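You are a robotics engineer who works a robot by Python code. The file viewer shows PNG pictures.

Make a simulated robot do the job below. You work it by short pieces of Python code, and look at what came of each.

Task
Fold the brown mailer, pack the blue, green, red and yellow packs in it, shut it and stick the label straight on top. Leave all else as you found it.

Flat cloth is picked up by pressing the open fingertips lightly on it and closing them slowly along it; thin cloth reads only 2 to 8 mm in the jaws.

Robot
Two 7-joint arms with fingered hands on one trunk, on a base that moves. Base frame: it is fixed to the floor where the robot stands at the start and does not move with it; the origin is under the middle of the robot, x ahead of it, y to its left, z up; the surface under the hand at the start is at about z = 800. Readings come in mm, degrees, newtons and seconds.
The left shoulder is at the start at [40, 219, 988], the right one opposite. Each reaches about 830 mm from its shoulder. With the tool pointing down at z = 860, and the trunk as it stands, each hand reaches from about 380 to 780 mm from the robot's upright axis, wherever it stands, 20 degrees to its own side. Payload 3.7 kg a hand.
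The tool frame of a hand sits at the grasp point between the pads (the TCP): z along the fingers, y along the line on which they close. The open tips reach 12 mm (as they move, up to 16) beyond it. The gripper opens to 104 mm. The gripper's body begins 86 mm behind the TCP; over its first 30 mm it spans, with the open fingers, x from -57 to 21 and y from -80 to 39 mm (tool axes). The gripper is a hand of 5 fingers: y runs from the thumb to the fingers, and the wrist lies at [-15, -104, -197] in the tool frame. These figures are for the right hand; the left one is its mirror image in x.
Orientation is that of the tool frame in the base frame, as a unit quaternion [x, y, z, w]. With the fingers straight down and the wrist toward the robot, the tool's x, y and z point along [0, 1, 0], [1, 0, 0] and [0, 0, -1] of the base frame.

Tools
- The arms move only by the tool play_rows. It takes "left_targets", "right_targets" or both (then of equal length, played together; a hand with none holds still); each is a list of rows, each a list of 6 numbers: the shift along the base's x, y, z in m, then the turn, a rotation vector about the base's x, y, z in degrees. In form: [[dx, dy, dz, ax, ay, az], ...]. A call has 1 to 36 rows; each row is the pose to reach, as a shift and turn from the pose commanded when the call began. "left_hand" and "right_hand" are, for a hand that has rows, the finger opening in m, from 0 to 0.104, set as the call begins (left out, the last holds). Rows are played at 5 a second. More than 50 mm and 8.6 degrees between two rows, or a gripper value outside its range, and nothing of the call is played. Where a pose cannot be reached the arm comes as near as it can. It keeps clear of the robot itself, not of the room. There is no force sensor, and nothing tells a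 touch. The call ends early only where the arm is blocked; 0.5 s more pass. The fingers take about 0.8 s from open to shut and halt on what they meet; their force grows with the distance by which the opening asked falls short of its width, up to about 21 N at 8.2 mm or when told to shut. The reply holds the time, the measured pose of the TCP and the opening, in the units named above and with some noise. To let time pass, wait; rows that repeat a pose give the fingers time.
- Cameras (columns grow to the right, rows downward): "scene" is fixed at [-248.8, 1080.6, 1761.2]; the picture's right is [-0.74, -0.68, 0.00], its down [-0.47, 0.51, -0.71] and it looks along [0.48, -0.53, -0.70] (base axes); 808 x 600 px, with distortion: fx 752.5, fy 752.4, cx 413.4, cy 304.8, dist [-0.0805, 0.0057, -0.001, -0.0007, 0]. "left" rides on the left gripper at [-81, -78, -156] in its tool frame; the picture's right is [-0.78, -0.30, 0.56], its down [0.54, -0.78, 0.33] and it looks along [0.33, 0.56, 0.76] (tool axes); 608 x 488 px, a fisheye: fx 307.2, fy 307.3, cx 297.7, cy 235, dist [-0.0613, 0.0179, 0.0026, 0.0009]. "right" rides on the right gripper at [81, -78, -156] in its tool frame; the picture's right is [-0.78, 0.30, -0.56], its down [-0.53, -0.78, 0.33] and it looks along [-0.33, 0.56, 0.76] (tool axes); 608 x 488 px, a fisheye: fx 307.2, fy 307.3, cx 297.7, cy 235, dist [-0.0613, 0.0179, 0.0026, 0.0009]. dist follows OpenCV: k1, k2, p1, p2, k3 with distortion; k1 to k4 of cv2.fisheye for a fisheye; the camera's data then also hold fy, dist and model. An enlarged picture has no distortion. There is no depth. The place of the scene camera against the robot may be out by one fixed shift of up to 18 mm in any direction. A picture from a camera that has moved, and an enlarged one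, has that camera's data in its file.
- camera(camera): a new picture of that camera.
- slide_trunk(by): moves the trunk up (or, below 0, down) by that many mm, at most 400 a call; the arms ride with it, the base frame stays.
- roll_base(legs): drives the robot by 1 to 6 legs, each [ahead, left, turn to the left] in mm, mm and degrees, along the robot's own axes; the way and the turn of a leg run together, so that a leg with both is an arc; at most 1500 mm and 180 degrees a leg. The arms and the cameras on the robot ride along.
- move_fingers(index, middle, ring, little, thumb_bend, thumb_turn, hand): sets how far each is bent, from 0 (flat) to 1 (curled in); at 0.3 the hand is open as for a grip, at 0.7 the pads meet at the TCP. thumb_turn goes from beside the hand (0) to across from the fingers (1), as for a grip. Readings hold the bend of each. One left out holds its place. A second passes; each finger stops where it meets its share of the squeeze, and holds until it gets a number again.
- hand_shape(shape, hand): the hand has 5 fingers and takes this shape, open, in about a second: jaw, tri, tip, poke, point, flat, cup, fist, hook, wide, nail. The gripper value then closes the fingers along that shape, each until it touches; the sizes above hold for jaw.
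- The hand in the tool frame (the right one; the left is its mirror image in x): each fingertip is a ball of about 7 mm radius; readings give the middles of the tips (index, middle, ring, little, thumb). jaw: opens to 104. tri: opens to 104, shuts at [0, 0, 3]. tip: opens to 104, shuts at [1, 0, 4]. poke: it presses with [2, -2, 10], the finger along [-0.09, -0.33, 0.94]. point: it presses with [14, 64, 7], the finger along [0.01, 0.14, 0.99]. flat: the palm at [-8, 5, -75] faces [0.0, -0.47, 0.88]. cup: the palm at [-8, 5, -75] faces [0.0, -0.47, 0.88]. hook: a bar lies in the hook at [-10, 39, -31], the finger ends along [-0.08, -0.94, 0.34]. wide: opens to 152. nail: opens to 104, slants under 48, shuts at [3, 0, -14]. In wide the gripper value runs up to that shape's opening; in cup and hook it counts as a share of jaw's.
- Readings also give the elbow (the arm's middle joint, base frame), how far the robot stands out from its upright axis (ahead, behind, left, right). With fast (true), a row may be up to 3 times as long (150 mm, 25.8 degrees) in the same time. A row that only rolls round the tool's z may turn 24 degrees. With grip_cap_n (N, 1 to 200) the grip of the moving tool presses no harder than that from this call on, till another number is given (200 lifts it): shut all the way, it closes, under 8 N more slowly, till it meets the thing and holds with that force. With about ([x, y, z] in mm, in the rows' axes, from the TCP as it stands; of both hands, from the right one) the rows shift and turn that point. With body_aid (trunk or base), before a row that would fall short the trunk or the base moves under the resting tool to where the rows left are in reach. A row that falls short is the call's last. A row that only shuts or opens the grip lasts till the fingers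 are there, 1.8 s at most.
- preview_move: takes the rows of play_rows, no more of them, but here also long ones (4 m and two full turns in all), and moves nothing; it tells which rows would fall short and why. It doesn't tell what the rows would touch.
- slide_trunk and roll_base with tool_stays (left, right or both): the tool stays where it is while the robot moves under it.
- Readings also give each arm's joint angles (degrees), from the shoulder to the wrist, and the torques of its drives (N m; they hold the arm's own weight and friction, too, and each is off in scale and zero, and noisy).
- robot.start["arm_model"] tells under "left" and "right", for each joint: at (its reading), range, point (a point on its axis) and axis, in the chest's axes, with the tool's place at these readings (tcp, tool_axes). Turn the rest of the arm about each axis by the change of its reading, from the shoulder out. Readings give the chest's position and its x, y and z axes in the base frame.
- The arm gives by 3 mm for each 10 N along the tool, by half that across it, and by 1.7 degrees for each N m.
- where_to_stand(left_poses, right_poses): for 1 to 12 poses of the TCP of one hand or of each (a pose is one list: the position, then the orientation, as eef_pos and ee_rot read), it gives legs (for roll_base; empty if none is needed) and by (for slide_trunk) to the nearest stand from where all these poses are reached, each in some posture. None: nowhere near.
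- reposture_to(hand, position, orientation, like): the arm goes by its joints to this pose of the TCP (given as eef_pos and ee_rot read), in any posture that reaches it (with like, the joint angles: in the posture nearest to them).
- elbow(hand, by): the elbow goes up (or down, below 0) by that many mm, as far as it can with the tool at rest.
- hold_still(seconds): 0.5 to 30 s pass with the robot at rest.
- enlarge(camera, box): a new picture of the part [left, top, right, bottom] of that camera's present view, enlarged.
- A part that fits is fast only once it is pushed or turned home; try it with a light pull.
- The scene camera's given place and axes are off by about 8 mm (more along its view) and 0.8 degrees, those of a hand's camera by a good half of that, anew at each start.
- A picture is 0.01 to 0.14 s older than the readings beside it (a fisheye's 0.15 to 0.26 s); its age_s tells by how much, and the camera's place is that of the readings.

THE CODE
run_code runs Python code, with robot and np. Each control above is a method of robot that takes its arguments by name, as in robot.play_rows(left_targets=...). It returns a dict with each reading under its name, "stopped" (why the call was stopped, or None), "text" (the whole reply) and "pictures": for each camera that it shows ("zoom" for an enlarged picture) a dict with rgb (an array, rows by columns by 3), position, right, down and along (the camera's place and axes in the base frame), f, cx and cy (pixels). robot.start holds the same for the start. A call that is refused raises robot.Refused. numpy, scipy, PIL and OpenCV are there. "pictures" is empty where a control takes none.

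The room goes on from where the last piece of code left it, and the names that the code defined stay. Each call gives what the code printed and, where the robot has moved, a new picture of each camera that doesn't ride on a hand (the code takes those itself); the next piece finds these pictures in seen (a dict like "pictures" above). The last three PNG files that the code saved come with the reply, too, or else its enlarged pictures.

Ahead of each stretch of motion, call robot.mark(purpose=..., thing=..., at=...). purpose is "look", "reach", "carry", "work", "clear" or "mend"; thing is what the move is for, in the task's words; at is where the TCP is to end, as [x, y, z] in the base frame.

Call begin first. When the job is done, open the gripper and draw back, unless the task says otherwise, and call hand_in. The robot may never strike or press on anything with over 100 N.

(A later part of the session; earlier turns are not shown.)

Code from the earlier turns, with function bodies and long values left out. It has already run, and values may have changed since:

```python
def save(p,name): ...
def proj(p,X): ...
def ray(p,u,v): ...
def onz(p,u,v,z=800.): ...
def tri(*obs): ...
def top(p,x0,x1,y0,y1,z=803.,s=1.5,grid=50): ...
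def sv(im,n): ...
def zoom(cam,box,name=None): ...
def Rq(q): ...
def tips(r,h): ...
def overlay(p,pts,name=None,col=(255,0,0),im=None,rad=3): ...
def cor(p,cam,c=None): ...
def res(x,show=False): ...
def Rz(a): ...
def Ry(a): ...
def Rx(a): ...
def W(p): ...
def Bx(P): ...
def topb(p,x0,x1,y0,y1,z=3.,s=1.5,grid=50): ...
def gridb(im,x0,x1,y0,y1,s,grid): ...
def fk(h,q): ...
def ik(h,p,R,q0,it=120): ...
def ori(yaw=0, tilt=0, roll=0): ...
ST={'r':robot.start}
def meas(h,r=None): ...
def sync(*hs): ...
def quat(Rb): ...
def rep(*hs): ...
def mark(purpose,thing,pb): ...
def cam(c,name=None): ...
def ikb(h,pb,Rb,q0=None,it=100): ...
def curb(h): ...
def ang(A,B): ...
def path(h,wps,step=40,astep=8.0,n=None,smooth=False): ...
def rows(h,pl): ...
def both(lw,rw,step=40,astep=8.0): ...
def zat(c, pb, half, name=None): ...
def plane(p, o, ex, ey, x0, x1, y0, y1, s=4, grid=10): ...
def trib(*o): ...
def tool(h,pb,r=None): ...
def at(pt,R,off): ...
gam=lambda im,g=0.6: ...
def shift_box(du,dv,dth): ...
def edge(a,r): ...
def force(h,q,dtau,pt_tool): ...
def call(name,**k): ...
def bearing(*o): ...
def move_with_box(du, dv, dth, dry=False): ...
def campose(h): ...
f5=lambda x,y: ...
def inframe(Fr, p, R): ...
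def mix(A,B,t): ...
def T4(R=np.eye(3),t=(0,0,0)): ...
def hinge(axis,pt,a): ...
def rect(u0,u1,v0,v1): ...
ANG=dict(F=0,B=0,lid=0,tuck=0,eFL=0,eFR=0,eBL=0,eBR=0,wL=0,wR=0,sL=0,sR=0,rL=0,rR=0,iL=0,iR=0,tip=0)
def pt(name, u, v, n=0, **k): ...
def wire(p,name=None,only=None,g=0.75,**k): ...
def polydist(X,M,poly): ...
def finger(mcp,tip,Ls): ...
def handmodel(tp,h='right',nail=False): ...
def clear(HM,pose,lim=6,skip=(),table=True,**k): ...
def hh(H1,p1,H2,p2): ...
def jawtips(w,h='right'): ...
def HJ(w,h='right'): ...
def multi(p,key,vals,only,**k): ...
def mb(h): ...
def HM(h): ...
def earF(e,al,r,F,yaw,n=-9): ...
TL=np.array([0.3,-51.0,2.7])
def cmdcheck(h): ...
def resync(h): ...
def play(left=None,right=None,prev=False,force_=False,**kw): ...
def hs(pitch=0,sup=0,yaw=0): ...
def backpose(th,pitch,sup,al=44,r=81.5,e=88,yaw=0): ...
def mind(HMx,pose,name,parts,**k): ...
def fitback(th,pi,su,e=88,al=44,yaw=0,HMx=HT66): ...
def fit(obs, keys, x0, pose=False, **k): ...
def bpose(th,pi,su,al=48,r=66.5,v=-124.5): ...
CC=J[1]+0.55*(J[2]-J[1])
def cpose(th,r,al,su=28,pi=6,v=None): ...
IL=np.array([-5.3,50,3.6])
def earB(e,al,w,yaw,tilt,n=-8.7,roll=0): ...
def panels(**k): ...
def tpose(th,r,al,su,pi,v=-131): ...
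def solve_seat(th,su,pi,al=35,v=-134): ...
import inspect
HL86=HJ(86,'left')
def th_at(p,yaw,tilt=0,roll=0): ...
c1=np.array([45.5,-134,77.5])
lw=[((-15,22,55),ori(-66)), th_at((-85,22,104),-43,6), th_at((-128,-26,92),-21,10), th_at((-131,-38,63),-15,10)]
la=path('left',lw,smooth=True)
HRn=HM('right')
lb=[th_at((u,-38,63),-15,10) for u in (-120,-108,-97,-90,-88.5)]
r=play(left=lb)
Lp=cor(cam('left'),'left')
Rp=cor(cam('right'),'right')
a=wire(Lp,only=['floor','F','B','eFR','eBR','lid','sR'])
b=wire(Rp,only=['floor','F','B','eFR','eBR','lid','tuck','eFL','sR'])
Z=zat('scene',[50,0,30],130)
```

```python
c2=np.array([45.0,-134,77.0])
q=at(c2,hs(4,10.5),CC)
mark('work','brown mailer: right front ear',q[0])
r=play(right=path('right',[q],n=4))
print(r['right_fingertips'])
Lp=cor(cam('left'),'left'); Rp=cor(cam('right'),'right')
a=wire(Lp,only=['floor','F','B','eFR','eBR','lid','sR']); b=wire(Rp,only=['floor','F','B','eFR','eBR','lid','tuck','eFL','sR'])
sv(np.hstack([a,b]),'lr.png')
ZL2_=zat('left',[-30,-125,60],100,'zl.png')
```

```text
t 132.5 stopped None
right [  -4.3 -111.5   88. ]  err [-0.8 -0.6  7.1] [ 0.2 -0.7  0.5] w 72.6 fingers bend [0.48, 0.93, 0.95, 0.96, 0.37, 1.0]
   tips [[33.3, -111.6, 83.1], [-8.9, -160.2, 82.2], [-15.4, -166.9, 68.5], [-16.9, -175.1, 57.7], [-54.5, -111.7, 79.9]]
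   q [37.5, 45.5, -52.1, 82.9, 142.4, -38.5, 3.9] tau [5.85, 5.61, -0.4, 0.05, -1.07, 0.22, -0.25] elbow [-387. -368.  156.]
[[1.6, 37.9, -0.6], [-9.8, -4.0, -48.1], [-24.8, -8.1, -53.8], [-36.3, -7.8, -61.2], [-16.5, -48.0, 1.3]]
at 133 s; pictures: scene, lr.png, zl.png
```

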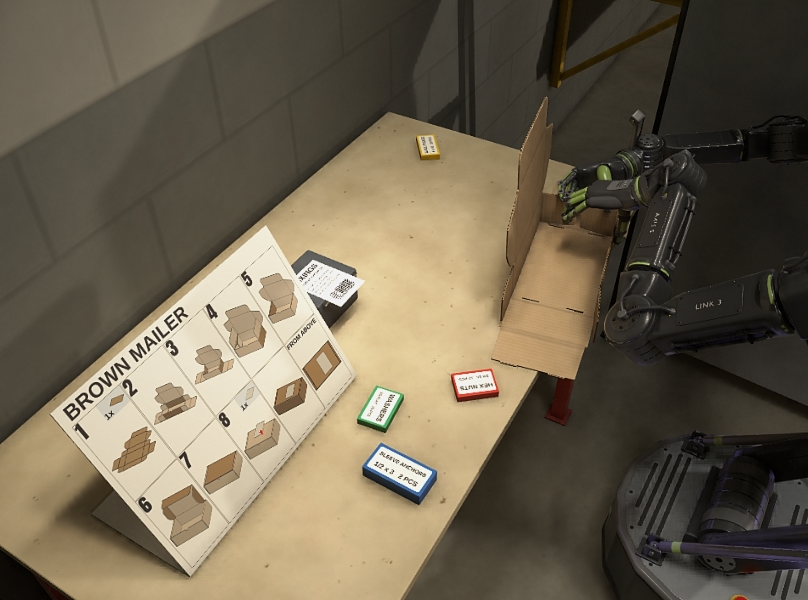

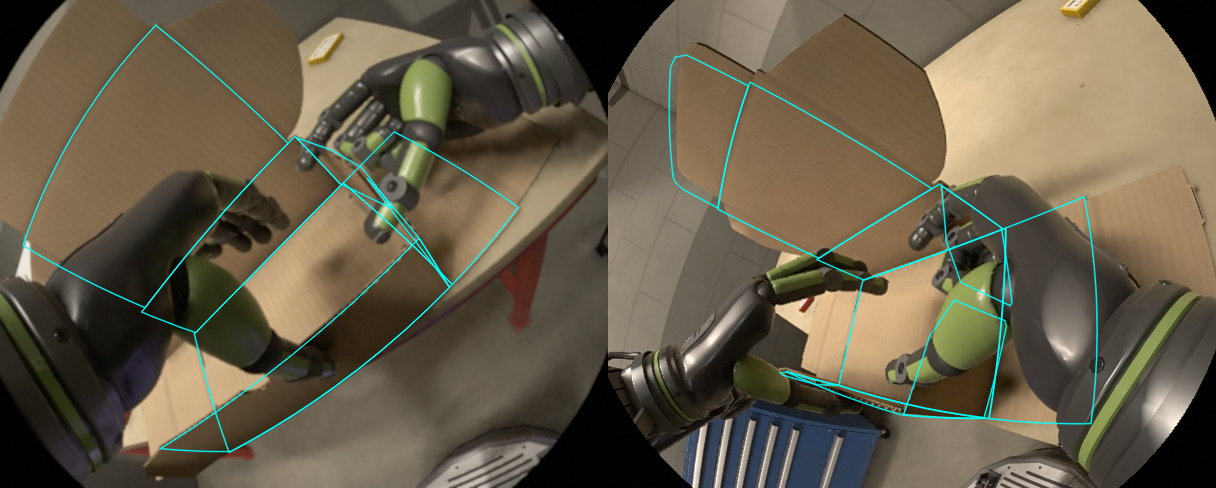

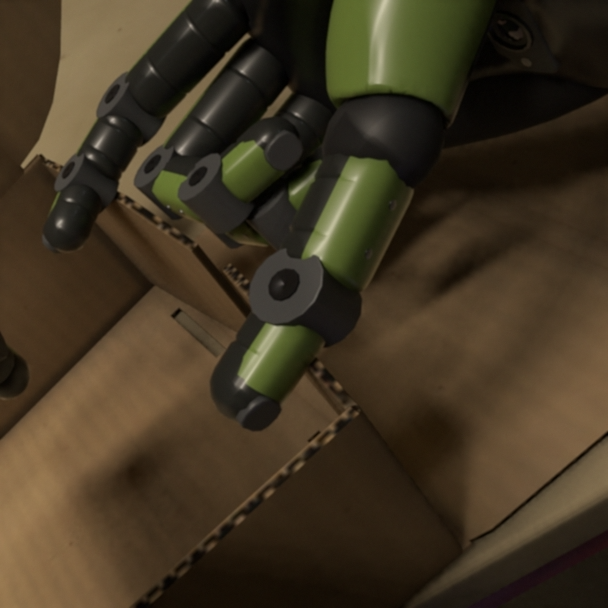

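```python
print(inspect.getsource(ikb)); 
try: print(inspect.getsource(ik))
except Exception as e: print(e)
ANG.update(F=91.5,B=91.5,eFR=82,eBR=79)
def earFL(e,al,w,yaw,tilt,n=-9,roll=0): return at(pt('eFL',-79.5-w+1.5,122.5+al,n,eFL=e),ori(yaw,tilt,roll),TL)
print([ (j['range']) for j in robot.start['arm_model']['left']['joints']] if 'joints' in robot.start['arm_model']['left'] else robot.start['arm_model']['left'])
q0=ST['r']['left_joint angles']
for e in (-8,45,90,135,162):
    for yaw in (-15,-35,-55):
        for tilt in (0,10):
            q=earFL(e,57,52,yaw,tilt)
            print(e,yaw,tilt,q[0].round(),clear(HL86,q,lim=6,eFL=e),ikb('left',q[0],q[1],q0))
```

```text
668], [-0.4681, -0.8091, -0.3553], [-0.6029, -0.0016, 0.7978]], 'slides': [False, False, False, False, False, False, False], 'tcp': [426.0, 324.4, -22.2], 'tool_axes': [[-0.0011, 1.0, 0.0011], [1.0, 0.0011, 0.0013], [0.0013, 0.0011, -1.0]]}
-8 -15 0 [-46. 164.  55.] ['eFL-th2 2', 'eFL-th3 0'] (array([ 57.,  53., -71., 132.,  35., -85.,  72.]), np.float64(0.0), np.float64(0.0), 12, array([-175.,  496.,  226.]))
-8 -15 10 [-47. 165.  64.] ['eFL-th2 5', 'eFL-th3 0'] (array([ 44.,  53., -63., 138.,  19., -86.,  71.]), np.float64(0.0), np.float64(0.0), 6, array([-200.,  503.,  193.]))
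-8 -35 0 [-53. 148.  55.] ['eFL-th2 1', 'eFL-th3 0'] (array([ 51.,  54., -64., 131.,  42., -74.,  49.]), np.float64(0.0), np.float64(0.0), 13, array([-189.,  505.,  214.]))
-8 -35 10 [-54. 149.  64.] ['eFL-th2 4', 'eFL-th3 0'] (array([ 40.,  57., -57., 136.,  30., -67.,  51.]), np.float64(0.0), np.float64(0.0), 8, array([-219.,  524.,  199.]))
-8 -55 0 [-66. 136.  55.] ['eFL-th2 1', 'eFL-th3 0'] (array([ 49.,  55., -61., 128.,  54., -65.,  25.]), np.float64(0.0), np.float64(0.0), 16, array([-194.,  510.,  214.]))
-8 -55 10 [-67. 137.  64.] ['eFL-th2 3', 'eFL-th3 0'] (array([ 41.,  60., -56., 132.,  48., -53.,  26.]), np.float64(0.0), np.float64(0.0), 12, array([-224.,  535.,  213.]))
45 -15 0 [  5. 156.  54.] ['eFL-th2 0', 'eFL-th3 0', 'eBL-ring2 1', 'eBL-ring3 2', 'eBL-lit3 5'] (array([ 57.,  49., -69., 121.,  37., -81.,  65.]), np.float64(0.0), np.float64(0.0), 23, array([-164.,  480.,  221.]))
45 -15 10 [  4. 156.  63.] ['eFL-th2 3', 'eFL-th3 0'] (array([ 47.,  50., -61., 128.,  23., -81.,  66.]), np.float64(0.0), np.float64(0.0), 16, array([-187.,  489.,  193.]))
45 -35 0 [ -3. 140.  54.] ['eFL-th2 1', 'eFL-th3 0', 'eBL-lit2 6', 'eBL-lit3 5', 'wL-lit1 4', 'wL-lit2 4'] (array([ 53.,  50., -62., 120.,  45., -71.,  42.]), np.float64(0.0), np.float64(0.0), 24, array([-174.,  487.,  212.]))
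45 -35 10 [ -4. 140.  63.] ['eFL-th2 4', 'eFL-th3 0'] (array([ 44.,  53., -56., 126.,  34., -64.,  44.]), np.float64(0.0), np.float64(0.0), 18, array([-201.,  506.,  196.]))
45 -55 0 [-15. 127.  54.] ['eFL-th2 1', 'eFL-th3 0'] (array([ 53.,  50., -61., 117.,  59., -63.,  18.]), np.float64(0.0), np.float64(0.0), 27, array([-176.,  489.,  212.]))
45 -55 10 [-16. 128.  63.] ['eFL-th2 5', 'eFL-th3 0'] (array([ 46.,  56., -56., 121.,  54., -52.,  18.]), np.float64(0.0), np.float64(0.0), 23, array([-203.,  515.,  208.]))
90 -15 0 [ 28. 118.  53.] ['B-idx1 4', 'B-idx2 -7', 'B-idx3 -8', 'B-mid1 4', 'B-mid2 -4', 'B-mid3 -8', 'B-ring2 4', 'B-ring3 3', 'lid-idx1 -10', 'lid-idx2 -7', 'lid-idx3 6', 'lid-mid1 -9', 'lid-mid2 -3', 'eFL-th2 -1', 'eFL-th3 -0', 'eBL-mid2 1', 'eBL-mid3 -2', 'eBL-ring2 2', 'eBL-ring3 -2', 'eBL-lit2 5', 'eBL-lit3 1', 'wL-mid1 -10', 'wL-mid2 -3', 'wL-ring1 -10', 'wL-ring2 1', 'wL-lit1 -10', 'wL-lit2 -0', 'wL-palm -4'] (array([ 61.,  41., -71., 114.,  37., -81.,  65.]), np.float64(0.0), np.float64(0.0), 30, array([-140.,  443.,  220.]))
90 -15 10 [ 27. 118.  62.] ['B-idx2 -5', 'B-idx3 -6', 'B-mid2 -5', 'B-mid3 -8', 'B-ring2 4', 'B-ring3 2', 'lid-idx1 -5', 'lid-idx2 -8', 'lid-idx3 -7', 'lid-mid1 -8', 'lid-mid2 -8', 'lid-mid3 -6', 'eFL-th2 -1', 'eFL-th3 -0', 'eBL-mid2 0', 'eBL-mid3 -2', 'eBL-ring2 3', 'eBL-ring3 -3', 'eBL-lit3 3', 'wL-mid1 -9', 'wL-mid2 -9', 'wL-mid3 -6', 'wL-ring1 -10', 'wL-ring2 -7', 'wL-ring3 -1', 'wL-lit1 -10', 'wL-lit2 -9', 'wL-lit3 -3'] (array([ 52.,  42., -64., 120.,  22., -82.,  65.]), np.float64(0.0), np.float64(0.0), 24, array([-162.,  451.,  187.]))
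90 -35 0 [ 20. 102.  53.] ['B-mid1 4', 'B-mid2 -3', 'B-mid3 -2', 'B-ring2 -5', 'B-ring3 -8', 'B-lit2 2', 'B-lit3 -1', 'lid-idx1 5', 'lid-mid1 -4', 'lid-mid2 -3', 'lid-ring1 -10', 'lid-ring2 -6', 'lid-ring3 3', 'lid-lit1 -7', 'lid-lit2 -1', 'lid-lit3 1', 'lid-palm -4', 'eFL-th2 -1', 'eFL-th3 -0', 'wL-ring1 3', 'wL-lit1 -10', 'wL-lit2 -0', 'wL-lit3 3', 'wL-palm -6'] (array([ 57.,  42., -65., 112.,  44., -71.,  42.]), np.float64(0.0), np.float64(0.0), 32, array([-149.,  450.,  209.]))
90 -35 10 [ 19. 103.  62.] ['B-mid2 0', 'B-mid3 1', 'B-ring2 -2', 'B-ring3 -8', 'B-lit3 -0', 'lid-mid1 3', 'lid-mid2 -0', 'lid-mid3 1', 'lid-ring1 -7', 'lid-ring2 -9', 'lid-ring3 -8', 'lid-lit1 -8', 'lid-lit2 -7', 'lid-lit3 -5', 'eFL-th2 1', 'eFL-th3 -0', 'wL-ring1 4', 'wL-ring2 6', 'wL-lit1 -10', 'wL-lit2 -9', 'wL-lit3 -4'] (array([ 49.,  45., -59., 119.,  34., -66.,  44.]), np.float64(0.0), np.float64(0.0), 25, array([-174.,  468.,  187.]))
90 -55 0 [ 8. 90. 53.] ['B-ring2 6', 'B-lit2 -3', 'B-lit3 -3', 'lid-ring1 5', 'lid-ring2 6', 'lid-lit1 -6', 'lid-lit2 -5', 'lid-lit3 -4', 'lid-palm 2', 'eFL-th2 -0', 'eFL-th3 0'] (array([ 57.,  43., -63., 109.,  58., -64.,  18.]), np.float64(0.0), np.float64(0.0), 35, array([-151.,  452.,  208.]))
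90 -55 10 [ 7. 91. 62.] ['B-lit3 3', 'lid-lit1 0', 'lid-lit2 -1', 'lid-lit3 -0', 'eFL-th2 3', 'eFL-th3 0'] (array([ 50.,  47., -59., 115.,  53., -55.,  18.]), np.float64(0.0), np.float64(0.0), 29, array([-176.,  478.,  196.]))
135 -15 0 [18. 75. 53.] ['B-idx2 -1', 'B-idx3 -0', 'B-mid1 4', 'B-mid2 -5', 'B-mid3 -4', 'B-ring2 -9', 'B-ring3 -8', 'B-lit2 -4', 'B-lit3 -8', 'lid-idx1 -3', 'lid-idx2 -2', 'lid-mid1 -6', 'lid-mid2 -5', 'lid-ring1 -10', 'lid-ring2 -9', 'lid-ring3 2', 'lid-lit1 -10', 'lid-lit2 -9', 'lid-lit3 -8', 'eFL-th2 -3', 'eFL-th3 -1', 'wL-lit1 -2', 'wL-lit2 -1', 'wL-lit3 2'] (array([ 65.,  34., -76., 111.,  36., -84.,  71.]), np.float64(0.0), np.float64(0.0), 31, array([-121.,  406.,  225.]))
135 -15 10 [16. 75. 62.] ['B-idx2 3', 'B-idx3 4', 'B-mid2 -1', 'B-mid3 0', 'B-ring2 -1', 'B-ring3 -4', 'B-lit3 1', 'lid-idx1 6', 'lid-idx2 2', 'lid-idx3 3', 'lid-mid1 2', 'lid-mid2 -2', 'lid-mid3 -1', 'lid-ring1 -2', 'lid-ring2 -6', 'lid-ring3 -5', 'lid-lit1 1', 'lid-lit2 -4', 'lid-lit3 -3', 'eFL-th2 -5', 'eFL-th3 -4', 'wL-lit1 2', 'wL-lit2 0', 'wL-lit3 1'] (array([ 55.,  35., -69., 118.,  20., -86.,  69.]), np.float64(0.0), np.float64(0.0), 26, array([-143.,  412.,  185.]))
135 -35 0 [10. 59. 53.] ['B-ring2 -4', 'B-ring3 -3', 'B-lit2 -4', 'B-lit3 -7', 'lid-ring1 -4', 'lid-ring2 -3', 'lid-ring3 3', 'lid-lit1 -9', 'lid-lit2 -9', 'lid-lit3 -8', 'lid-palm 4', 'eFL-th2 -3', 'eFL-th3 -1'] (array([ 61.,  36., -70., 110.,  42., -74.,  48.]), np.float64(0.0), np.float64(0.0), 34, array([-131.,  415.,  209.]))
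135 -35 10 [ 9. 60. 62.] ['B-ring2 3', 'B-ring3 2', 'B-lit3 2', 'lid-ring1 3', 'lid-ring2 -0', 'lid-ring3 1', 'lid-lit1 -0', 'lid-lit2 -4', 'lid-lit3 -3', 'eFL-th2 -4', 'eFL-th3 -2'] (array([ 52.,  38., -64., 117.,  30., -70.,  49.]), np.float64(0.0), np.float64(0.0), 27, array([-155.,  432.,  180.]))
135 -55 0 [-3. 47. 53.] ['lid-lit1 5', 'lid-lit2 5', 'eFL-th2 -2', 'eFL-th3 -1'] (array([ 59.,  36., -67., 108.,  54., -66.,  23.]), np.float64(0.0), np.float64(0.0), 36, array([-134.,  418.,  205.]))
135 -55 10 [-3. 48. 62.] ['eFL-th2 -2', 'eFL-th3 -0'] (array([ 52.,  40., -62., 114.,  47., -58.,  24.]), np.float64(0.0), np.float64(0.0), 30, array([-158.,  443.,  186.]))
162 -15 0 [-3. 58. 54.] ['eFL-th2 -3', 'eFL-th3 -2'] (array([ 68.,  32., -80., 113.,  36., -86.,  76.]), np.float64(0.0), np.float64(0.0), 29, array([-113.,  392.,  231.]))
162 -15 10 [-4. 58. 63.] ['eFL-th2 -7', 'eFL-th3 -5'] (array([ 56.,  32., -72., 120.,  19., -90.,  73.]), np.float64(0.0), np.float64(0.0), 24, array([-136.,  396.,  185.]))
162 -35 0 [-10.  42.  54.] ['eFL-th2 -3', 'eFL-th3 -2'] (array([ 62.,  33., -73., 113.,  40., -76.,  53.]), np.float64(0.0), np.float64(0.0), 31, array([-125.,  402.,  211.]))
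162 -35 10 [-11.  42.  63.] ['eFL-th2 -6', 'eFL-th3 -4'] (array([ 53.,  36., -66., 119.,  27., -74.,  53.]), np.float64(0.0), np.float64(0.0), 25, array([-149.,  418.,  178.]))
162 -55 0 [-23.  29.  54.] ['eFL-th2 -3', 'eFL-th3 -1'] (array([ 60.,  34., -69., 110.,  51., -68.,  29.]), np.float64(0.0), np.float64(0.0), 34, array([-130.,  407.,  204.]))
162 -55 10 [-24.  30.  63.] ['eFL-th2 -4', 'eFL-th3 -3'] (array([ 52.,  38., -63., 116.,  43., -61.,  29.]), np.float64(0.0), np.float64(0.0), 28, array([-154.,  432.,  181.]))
at 133 s; pictures: none, as the robot has not moved
```

```python
from scipy.optimize import minimize
def dists(HMx,pose,skip=(),**k):
    n,A=HMx; X=pose[0]+A[:,:3]@pose[1].T
    return {name:polydist(X,M,poly)-A[:,3] for name,(M,poly) in panels(**k).items() if name not in skip}
nL=HL86[0]
near=['F','B','lid','tuck','eFL','eBL','wL','sL','floor']
def cost_e(x,e,prevx):
    al,w,yaw,tilt,roll=x
    q=earB(e,al,w,yaw,tilt,roll=roll); D=dists(HL86,q,skip=[k for k in panels() if k not in near],eBL=e)
    c=0
    for k,d in D.items():
        if k=='eBL':
            c+=np.sum(np.maximum(-0.5-d[np.isin(nL,['idx3','mid3','idx2','mid2','ring3'])].min(),0)**2)*3
            c+=np.maximum(8-d[~np.isin(nL,['idx3','mid3','idx2','mid2','ring3','ring2','lit3'])].min(),0)**2
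        else: c+=np.maximum(12-d.min(),0)**2
    c+=((al-55)/4)**2+((w-52)/2.5)**2+(roll/8)**2+((tilt-15)/15)**2
    if prevx is not None: c+=((yaw-prevx[2])/6)**2+((tilt-prevx[3])/6)**2
    return c
px=np.array([60,50,-10,25,0.]); first=True; SB=[]
for e in (0,20,45,70,90,115,140,155,167):
    s=minimize(cost_e,px,args=(e,None if first else px),method='Powell',options={'xtol':.3,'ftol':1e-2}); px=s.x; first=False
    q=earB(e,*px[:4],roll=px[4]); SB.append((e,*px)); k=ikb('left',q[0],q[1],q0)
    print(e,px.round(),q[0].round(),clear(HL86,q,lim=10,eBL=e),k[0],k[1])
```

```text
0 [ 55.  52. -38.  14.  -1.] [ 51. 212.  43.] ['eBL-idx2 -1', 'eBL-idx3 -0'] [ 39.  64. -52. 114.  48. -40.  27.] 0.0
20 [ 55.  52. -38.  14.  -2.] [ 32. 212.  43.] ['eBL-idx2 -1', 'eBL-idx3 -0'] [ 36.  66. -51. 117.  47. -41.  30.] 0.0
45 [ 55.  52. -38.  14.  -4.] [  9. 202.  42.] ['eBL-idx2 -1', 'eBL-idx3 -0'] [ 34.  67. -51. 121.  44. -41.  35.] 0.0
70 [ 55.  52. -38.  15.  -7.] [ -7. 183.  41.] ['eBL-idx2 -1', 'eBL-idx3 -0'] [ 32.  65. -51. 124.  39. -41.  41.] 0.0
90 [ 55.  52. -37.  16.  -9.] [-14. 164.  39.] ['eBL-idx2 -1', 'eBL-idx3 -0'] [ 31.  63. -51. 125.  34. -42.  46.] 0.0
115 [ 55.  53. -36.  17. -11.] [-13. 138.  39.] ['eBL-idx2 -1', 'eBL-idx3 0', 'eBL-mid2 8', 'eBL-mid3 8'] [ 31.  58. -52. 125.  30. -44.  50.] 0.0
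140 [ 56.  54. -34.  18.  -7.] [ -3. 116.  40.] ['eBL-idx2 -2', 'eBL-idx3 -1', 'eBL-mid2 1', 'eBL-mid3 2', 'eBL-ring2 3', 'eBL-ring3 4'] [ 34.  51. -54. 124.  21. -52.  53.] 0.0
155 [ 61.  55. -24.  19.   2.] [ 2. 95. 41.] ['eBL-idx2 -1', 'eBL-idx3 -0', 'eBL-mid2 -1', 'eBL-mid3 0', 'eBL-ring2 0', 'eBL-ring3 1', 'eBL-lit3 8'] [ 37.  40. -60. 125.   5. -73.  59.] 0.0
167 [60. 56. -3. 20.  4.] [ 8. 74. 42.] ['eBL-idx2 -1', 'eBL-idx3 -1', 'eBL-mid2 2', 'eBL-mid3 3', 'eBL-ring2 6', 'eBL-ring3 6'] [ 25.  15. -48. 117. -20. -93.  52.] 0.0
at 133 s; pictures: none, as the robot has not moved
```

```python
def ix_at(p,yaw,tilt=0,roll=0): return at(p,ori(yaw,tilt,roll),IL)
ANG['eBL']=0
lw=[th_at((-98,-15,88),-17,8), ((-25,110,118),ori(-28,10)), ix_at((58,208,100),-38,14), ix_at((91,206,72),-38,14), ix_at((93,182,52),-38,14)]
la=path('left',lw,smooth=True)
for q in la: print(q[0].round(),clear(HL86,q,lim=10),hh(HL86,q,HM('right'),mb('right')))
sw=[(8,55,52,-38,14,-1),(28,55,52,-38,14,-2),(48,55,52,-38,14,-4),(68,55,52,-38,15,-6),(88,55,52,-37,16,-8),(106,55,53,-35,17,-8),(122,55,53,-31,17,-7),(136,56,54,-26,18,-4),(148,58,55,-20,19,0),(157,59,55,-13,19,2),(163,60,56,-7,20,3),(168,60,56,-3,20,4)]
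sb=[earB(e,al,w,y,t,roll=ro) for e,al,w,y,t,ro in sw]
for q,s in zip(sb,sw): print(s[0],q[0].round(),clear(HL86,q,lim=10,eBL=s[0]))
play(left=la+sb,prev=True)
```

```text
[-50. -30.  98.] [] idx3-idx3 60
[-48.  -2. 106.] [] idx3-idx3 84
[-43.  30. 112.] [] idx3-idx3 112
[-36.  64. 116.] [] idx3-idx3 143
[-28.  98. 118.] [] idx3-idx3 173
[-20. 132. 117.] [] idx3-idx3 204
[-12. 172. 114.] [] idx2-idx3 241
[ -1. 209. 107.] [] idx2-idx3 275
[ 11. 236.  99.] [] idx2-idx3 299
[ 29. 242.  87.] [] idx2-idx3 305
[ 55. 241.  64.] [] idx2-idx3 306
[ 57. 217.  43.] ['eBL-idx2 6', 'eBL-idx3 6'] idx2-idx3 283
8 [ 43. 213.  43.] ['eBL-idx2 -1', 'eBL-idx3 -0']
28 [ 24. 209.  43.] ['eBL-idx2 -1', 'eBL-idx3 -0']
48 [  7. 200.  42.] ['eBL-idx2 -1', 'eBL-idx3 -0']
68 [ -6. 185.  41.] ['eBL-idx2 -1', 'eBL-idx3 -0']
88 [-13. 166.  40.] ['eBL-idx2 -1', 'eBL-idx3 -0']
106 [-15. 147.  40.] ['eBL-idx2 -1', 'eBL-idx3 -0']
122 [-13. 129.  40.] ['eBL-idx2 -2', 'eBL-idx3 -1', 'eBL-mid2 7', 'eBL-mid3 7']
136 [ -9. 114.  40.] ['eFL-th1 8', 'eFL-th2 9', 'eBL-idx2 -2', 'eBL-idx3 -1', 'eBL-mid2 4', 'eBL-mid3 5', 'eBL-ring2 10']
148 [-4. 99. 41.] ['F-th1 6', 'F-th2 8', 'eFL-th1 7', 'eFL-th2 8', 'eBL-idx2 -2', 'eBL-idx3 -1', 'eBL-mid2 2', 'eBL-mid3 3', 'eBL-ring2 6', 'eBL-ring3 7']
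157 [ 1. 88. 41.] ['F-th1 8', 'eBL-idx2 -2', 'eBL-idx3 -1', 'eBL-mid2 2', 'eBL-mid3 3', 'eBL-ring2 5', 'eBL-ring3 6']
163 [ 5. 80. 42.] ['eBL-idx2 -1', 'eBL-idx3 -0', 'eBL-mid2 2', 'eBL-mid3 3', 'eBL-ring2 5', 'eBL-ring3 6']
168 [ 9. 74. 42.] ['eBL-idx2 -1', 'eBL-idx3 -0', 'eBL-mid2 1', 'eBL-mid3 2', 'eBL-ring2 5', 'eBL-ring3 5']
every row is in reach
left fingertips at the last pose, as now bent (base frame): [[304.0, 123.0, 855.0], [298.0, 139.0, 856.0], [293.0, 154.0, 861.0], [282.0, 166.0, 876.0], [213.0, 99.0, 822.0]]
at 133 s; pictures: scene
```

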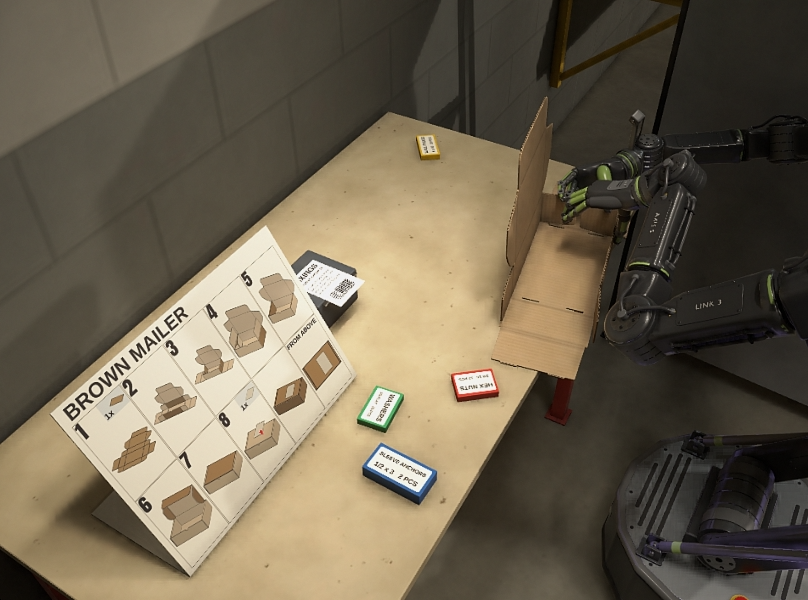

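```python
c3=np.array([45.0,-134,74.5]); q=at(c3,hs(4,9.5),CC)
mark('reach','brown mailer: left back ear',la[-1][0])
r=play(left=la,right=path('right',[q],n=2))
print(r['right_fingertips'])
Lp=cor(cam('left'),'left'); Rp=cor(cam('right'),'right')
a=wire(Lp,only=['floor','F','B','eFL','eBL','lid','sL','wL']); b=wire(Rp,only=['floor','F','B','eFR','eBR','lid','tuck','eFL','sR'])
sv(np.hstack([a,b]),'lr.png')
Z=zat('scene',[50,60,30],130); wire(Z,'z.png')
```

```text
t 136.3 stopped None
left [ 58.5 218.7  44.1]  err [1.2 2.1 0.7] [ 0.2  0.1 -0. ] w 84.6 jaw bend [0.37, 0.37, 0.37, 0.38, 0.37, 0.98]
   tips [[94.1, 184.1, 51.9], [104.3, 196.1, 51.9], [114.1, 209.9, 55.9], [120.3, 224.7, 70.9], [19.3, 248.3, 28.7]]
   q [32.0, 60.6, -42.3, 113.4, 48.4, -45.4, 21.1] tau [10.67, 6.05, 6.83, 3.35, -0.36, 0.89, 0.07] elbow [-240.  546.  201.]
right [  -3.6 -110.9   86.3]  err [ 0.  -0.   8.8] [ 0.1 -0.4  0.5] w 74.4 fingers bend [0.48, 0.93, 0.95, 0.96, 0.37, 1.0]
   tips [[34.6, -109.6, 82.5], [-8.1, -159.6, 80.5], [-14.4, -166.4, 66.8], [-15.8, -174.6, 55.9], [-54.5, -111.1, 77.1]]
   q [37.2, 45.1, -51.6, 82.3, 142.7, -38.9, 2.8] tau [2.58, 5.49, -2.57, -1.08, -2.02, -0.03, -0.59] elbow [-387. -369.  153.]
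[[2.3, 38.3, 0.9], [-9.8, -4.0, -48.1], [-24.8, -8.1, -53.8], [-36.3, -7.8, -61.2], [-17.1, -48.8, 1.4]]
at 136 s; pictures: scene, lr.png, z.png
```

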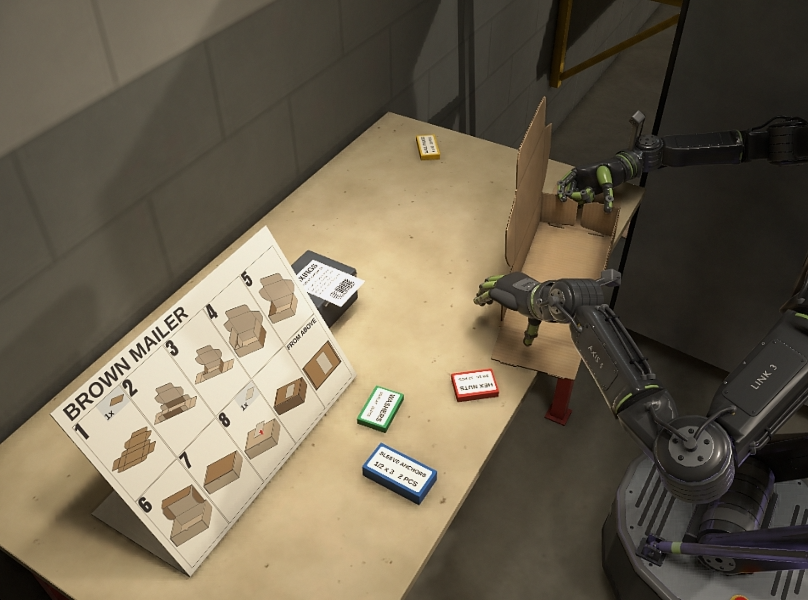

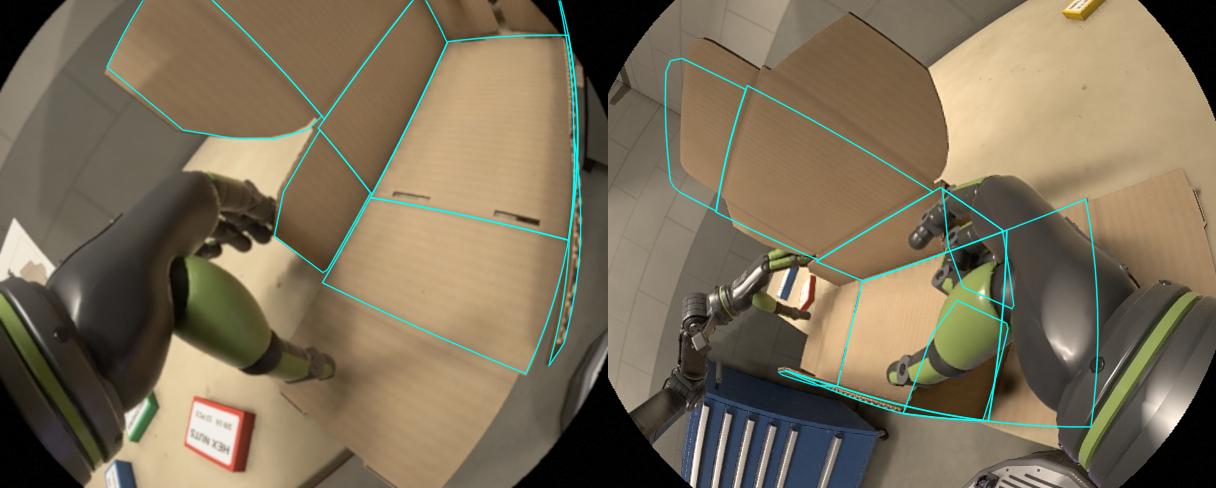

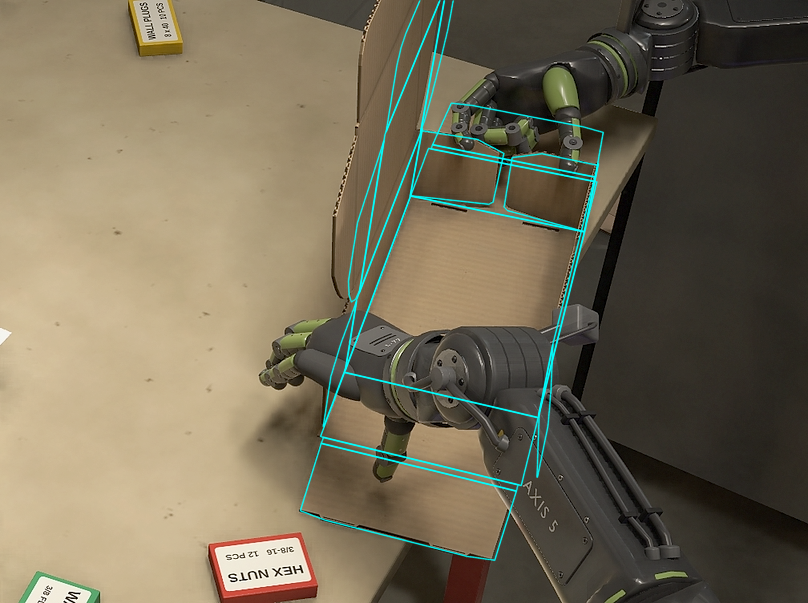

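```python
ZR=zat('right',[79,-122,70],70); 
sv(multi(ZR,'B',[84,90],['B','eBR']),'a.png')
ZL2_=zat('left',[79,122,50],90); 
sv(multi(ZL2_,'B',[84,90],['B','eBL']),'b.png')
Z=zat('scene',[70,-122,60],50); sv(multi(Z,'B',[84,90],['B','eBR']),'c.png')
```

```text
at 136 s; pictures: a.png, b.png, c.png
```

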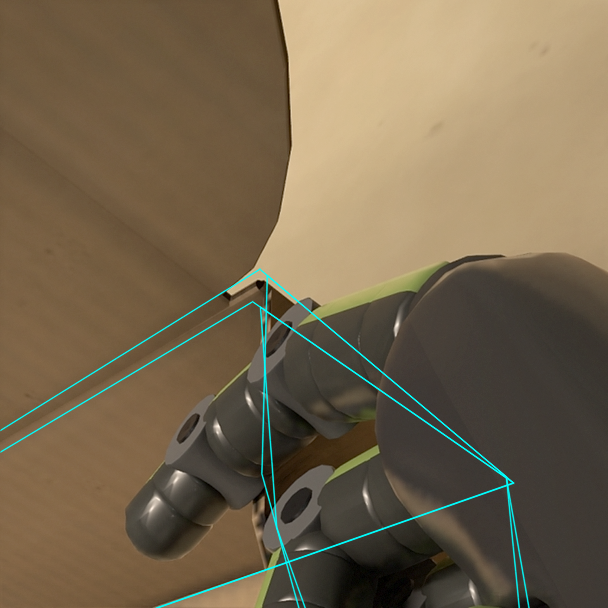

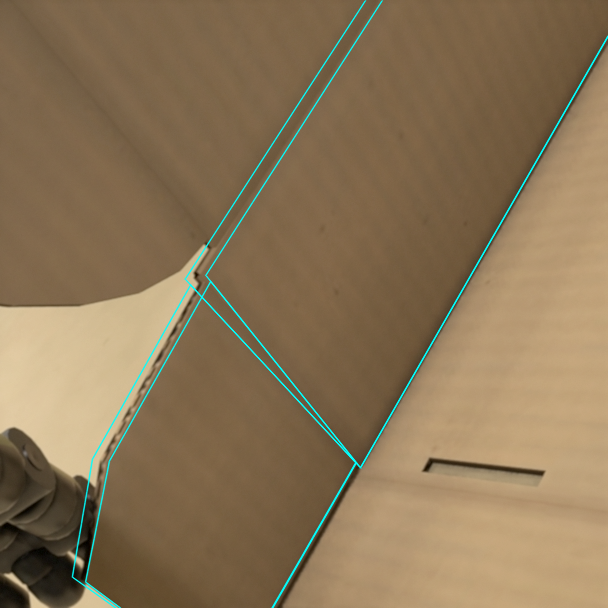

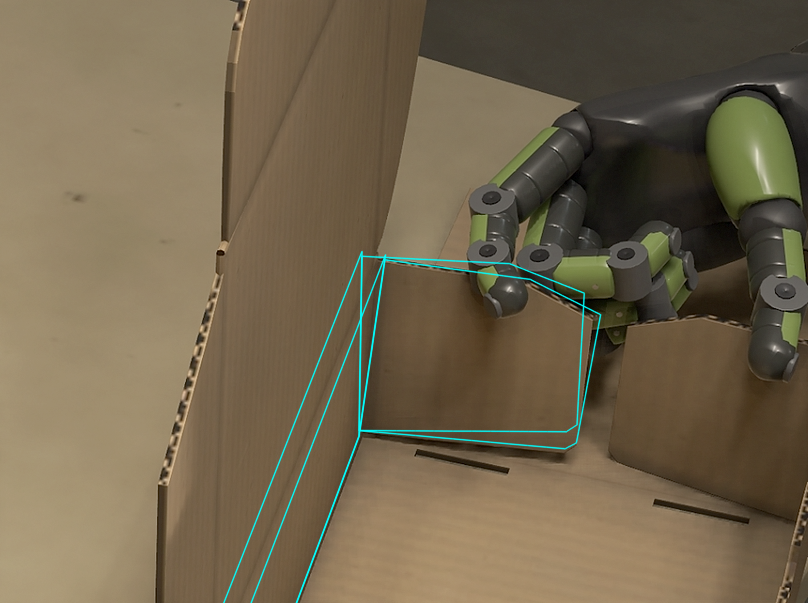

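```python
ANG.update(B=89.5,F=90.5)
sw=[(8,55,52,-38,14,-1),(28,55,52,-38,14,-2),(48,55,52,-38,14,-4),(68,55,52,-38,14,-6),(88,55,52,-37,14,-7),(106,55,53,-35,14,-7),(122,55,54,-31,14,-6),(136,56,55,-26,14,-3),(148,58,55,-20,15,0),(157,59,55,-13,16,2),(163,60,55,-7,17,3),(168,60,55,-3,18,4)]
sb=[earB(e,al,w,y,t,roll=ro) for e,al,w,y,t,ro in sw]
for q,s in list(zip(sb,sw))[6:]: print(s[0],q[0].round(),[c for c in clear(HL86,q,lim=12,eBL=s[0]) if not c.startswith('eBL')])
c4=np.array([42.5,-134,74.5]); q=at(c4,hs(4,9.5),CC)
mark('work','brown mailer: left back ear',sb[-1][0])
r=play(left=sb,right=[q])
print(r['right_fingertips'])
ANG['eBL']=168
Lp=cor(cam('left'),'left'); Rp=cor(cam('right'),'right')
a=wire(Lp,only=['floor','F','B','eFL','eBL','lid','sL','wL']); b=wire(Rp,only=['floor','F','B','eFR','eBR','lid','tuck','eFL','eBL','sR'])
sv(np.hstack([a,b]),'lr.png')
Z=zat('scene',[50,30,30],130); wire(Z,'z.png')
```

```text
122 [-11. 130.  45.] []
136 [ -7. 114.  47.] []
148 [ -3. 100.  46.] []
157 [ 2. 88. 45.] []
163 [ 6. 79. 44.] []
168 [11. 74. 44.] ['B-idx2 11', 'B-mid2 11', 'B-mid3 12', 'B-ring2 10', 'B-ring3 11', 'lid-mid2 12', 'lid-ring2 10', 'lid-ring3 11']
t 139.1 stopped None
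left [10.8 75.  42.8]  err [ 0.1  0.7 -0.8] [ 0.3 -0.1  0.3] w 86.8 jaw bend [0.37, 0.37, 0.37, 0.38, 0.37, 0.98]
   tips [[59.1, 66.5, 53.8], [60.5, 82.1, 55.0], [60.2, 98.7, 60.2], [55.5, 113.3, 75.9], [-37.0, 77.9, 23.8]]
   q [32.9, 18.9, -54.4, 116.6, -12.8, -97.7, 58.2] tau [12.1, -0.23, 4.67, 4.75, -1.0, 0.71, 0.08] elbow [-207.  349.   84.]
right [  -5.5 -112.7   86.7]  err [ 0.6 -1.8  9.2] [0.3 0.  0.3] w 74.2 fingers bend [0.47, 0.93, 0.95, 0.96, 0.37, 1.0]
   tips [[33.1, -112.9, 80.9], [-10.2, -161.4, 80.8], [-16.7, -168.1, 67.1], [-18.1, -176.2, 56.2], [-56.5, -112.7, 77.8]]
   q [36.9, 45.5, -51.5, 82.9, 142.6, -38.6, 3.0] tau [3.55, 5.69, -2.71, -1.0, -1.9, -0.31, -0.66] elbow [-392. -372.  155.]
[[0.6, 39.0, -0.5], [-9.8, -4.0, -48.1], [-24.8, -8.1, -53.8], [-36.3, -7.8, -61.2], [-17.1, -48.8, 1.4]]
at 139 s; pictures: scene, lr.png, z.png
```

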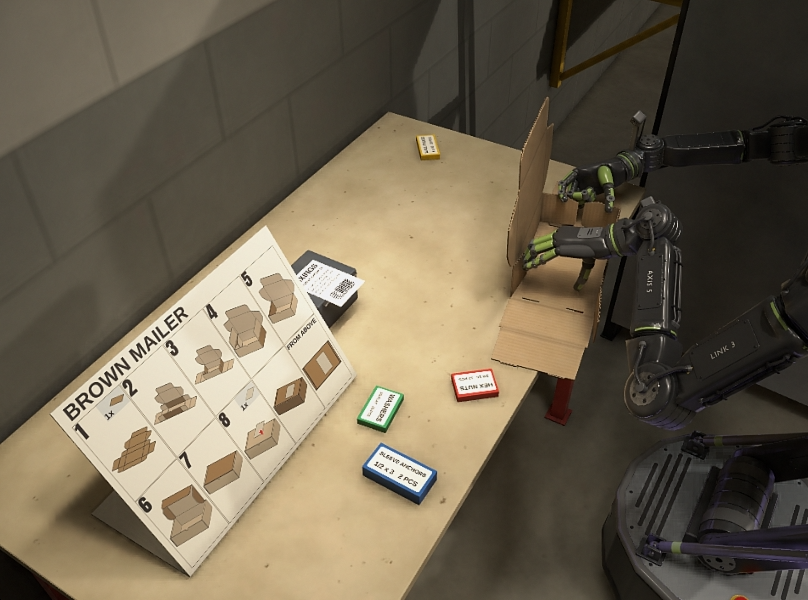

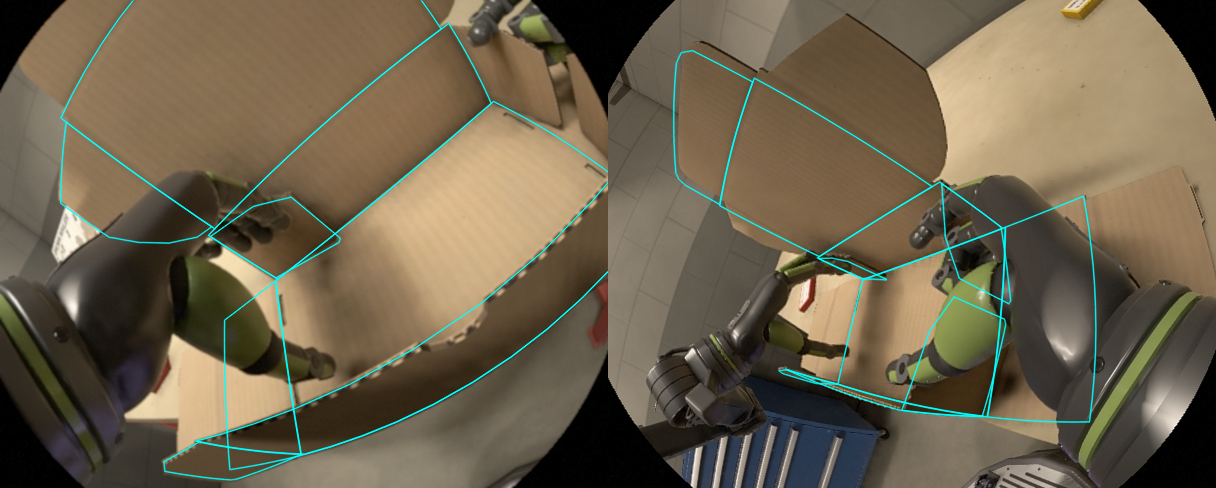

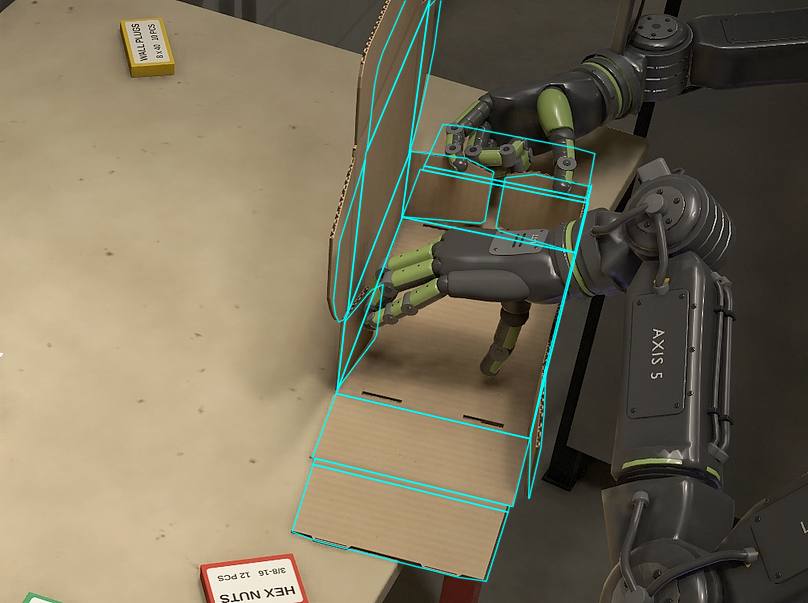

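```python
ANG.update(eBL=88)
lw=[earB(150,58,57,-18,14), earB(125,56,64,-28,10), earB(100,55,78,-36,5), ((-32,152,110),ori(-45,5)), th_at((-103,184,88),-52,10), th_at((-103,180,53),-52,12)]
la=path('left',lw,smooth=True)
for q in la: print(q[0].round(),clear(HL86,q,lim=10,skip=('eBL',)),clear(HL86,q,lim=10,skip=[k for k in panels() if k!='eBL']))
sw=[(5,57,52,-55,12),(25,57,52,-60,10),(45,57,52,-65,8),(65,57,52,-70,6),(85,57,52,-73,4),(105,57,52,-73,2),(123,57,52,-71,0),(139,57,52,-68,0),(152,57,52,-65,0),(161,57,52,-62,0),(167,57,52,-60,0)]
sf=[earFL(*s) for s in sw]
for q,s in zip(sf,sw): print(s[0],q[0].round(),clear(HL86,q,lim=12,eFL=s[0]),hh(HL86,q,HM('right'),mb('right')))
play(left=la+sf,prev=True)
```

```text
[ 6. 81. 45.] [] ['eBL-lit2 7', 'eBL-lit3 -1']
[ 0. 92. 47.] [] ['eBL-ring2 9', 'eBL-ring3 9', 'eBL-lit2 6', 'eBL-lit3 -7']
[ -7. 107.  52.] [] ['eBL-ring2 1', 'eBL-ring3 1', 'eBL-lit2 9', 'eBL-lit3 -2']
[-12. 126.  60.] [] ['eBL-mid2 5', 'eBL-mid3 3', 'eBL-ring2 -0', 'eBL-ring3 -6']
[-13. 151.  72.] [] ['eBL-idx2 8', 'eBL-idx3 -2', 'eBL-mid2 6', 'eBL-mid3 0']
[-19. 154.  95.] [] []
[-40. 151. 109.] [] []
[-73. 145. 100.] [] []
[-73. 141.  66.] ['eFL-th3 7'] []
5 [-55. 139.  65.] ['eFL-th2 4', 'eFL-th3 0', 'eBL-ring3 11'] idx2-th3 192
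25 [-39. 135.  63.] ['eFL-th2 4', 'eFL-th3 0', 'eBL-lit3 9'] idx2-th3 187
45 [-24. 124.  61.] ['eFL-th2 4', 'eFL-th3 0'] idx2-idx3 175
65 [-14. 107.  60.] ['eFL-th2 3', 'eFL-th3 0'] idx2-idx3 156
85 [-9. 88. 58.] ['eFL-th2 2', 'eFL-th3 0'] idx2-idx3 135
105 [-7. 68. 56.] ['eFL-th2 0', 'eFL-th3 0'] idx2-idx3 115
123 [-10.  51.  54.] ['eFL-th2 -1', 'eFL-th3 -0'] idx1-idx3 98
139 [-16.  38.  54.] ['eFL-th2 -1', 'eFL-th3 -0'] idx1-idx3 88
152 [-23.  30.  54.] ['eFL-th2 -2', 'eFL-th3 -1'] idx1-idx3 83
161 [-28.  26.  54.] ['eFL-th2 -2', 'eFL-th3 -1'] idx1-idx3 81
167 [-32.  25.  55.] ['F-th2 9', 'F-th3 11', 'eFL-th2 -2', 'eFL-th3 -1'] idx1-idx3 81
every row is in reach
left fingertips at the last pose, as now bent (base frame): [[274.0, 16.0, 850.0], [284.0, 30.0, 850.0], [295.0, 42.0, 854.0], [304.0, 55.0, 869.0], [197.0, 82.0, 851.0]]
at 139 s; pictures: scene
```

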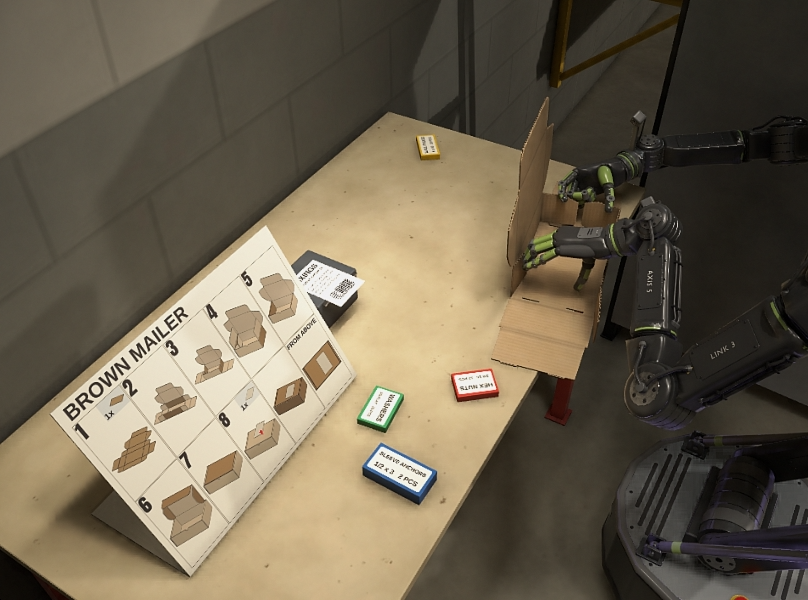

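```python
mark('reach','brown mailer: left front ear',la[-1][0])
r=play(left=la); rep('right')
def look2(onlyL=None,onlyR=None,zc=[50,30,30],zh=130):
    global Lp,Rp,Z
    Lp=cor(cam('left'),'left'); Rp=cor(cam('right'),'right')
    sv(np.hstack([wire(Lp,only=onlyL),wire(Rp,only=onlyR)]),'lr.png')
    Z=zat('scene',zc,zh); wire(Z,'z.png')
look2(['floor','F','B','eFL','eBL','sL'],['floor','F','B','eFR','eBR','lid','tuck','eFL','eBL'])
```

```text
t 141.4 stopped None
left [-71.5 143.6  65.4]  err [ 1.4  2.7 -0.8] [ 0.  -0.2 -0.2] w 87.5 jaw bend [0.37, 0.37, 0.37, 0.38, 0.37, 0.98]
   tips [[-45.3, 101.2, 71.7], [-32.5, 110.3, 71.7], [-19.6, 121.2, 75.8], [-9.8, 133.7, 90.9], [-102.5, 182.4, 51.5]]
   q [23.7, 54.5, -37.0, 135.4, 43.9, -60.7, 21.5] tau [9.34, 4.71, 5.11, 3.45, -0.43, 0.87, 0.11] elbow [-251.  525.  164.]
t 141.4 stopped None
right [  -5.5 -110.5   85.5]  err [0.6 0.4 8. ] [ 0.2 -0.2  0.7] w 74.3 fingers bend [0.47, 0.93, 0.95, 0.96, 0.37, 1.0]
   tips [[33.1, -110.5, 79.8], [-9.9, -159.3, 79.7], [-16.2, -166.0, 66.0], [-17.6, -174.2, 55.1], [-56.4, -110.9, 76.5]]
   q [36.9, 45.5, -51.5, 82.9, 142.6, -38.7, 3.0] tau [3.07, 6.32, -1.76, -0.6, -1.99, -0.12, -0.74] elbow [-392. -372.  155.]
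at 141 s; pictures: scene, lr.png, z.png
```

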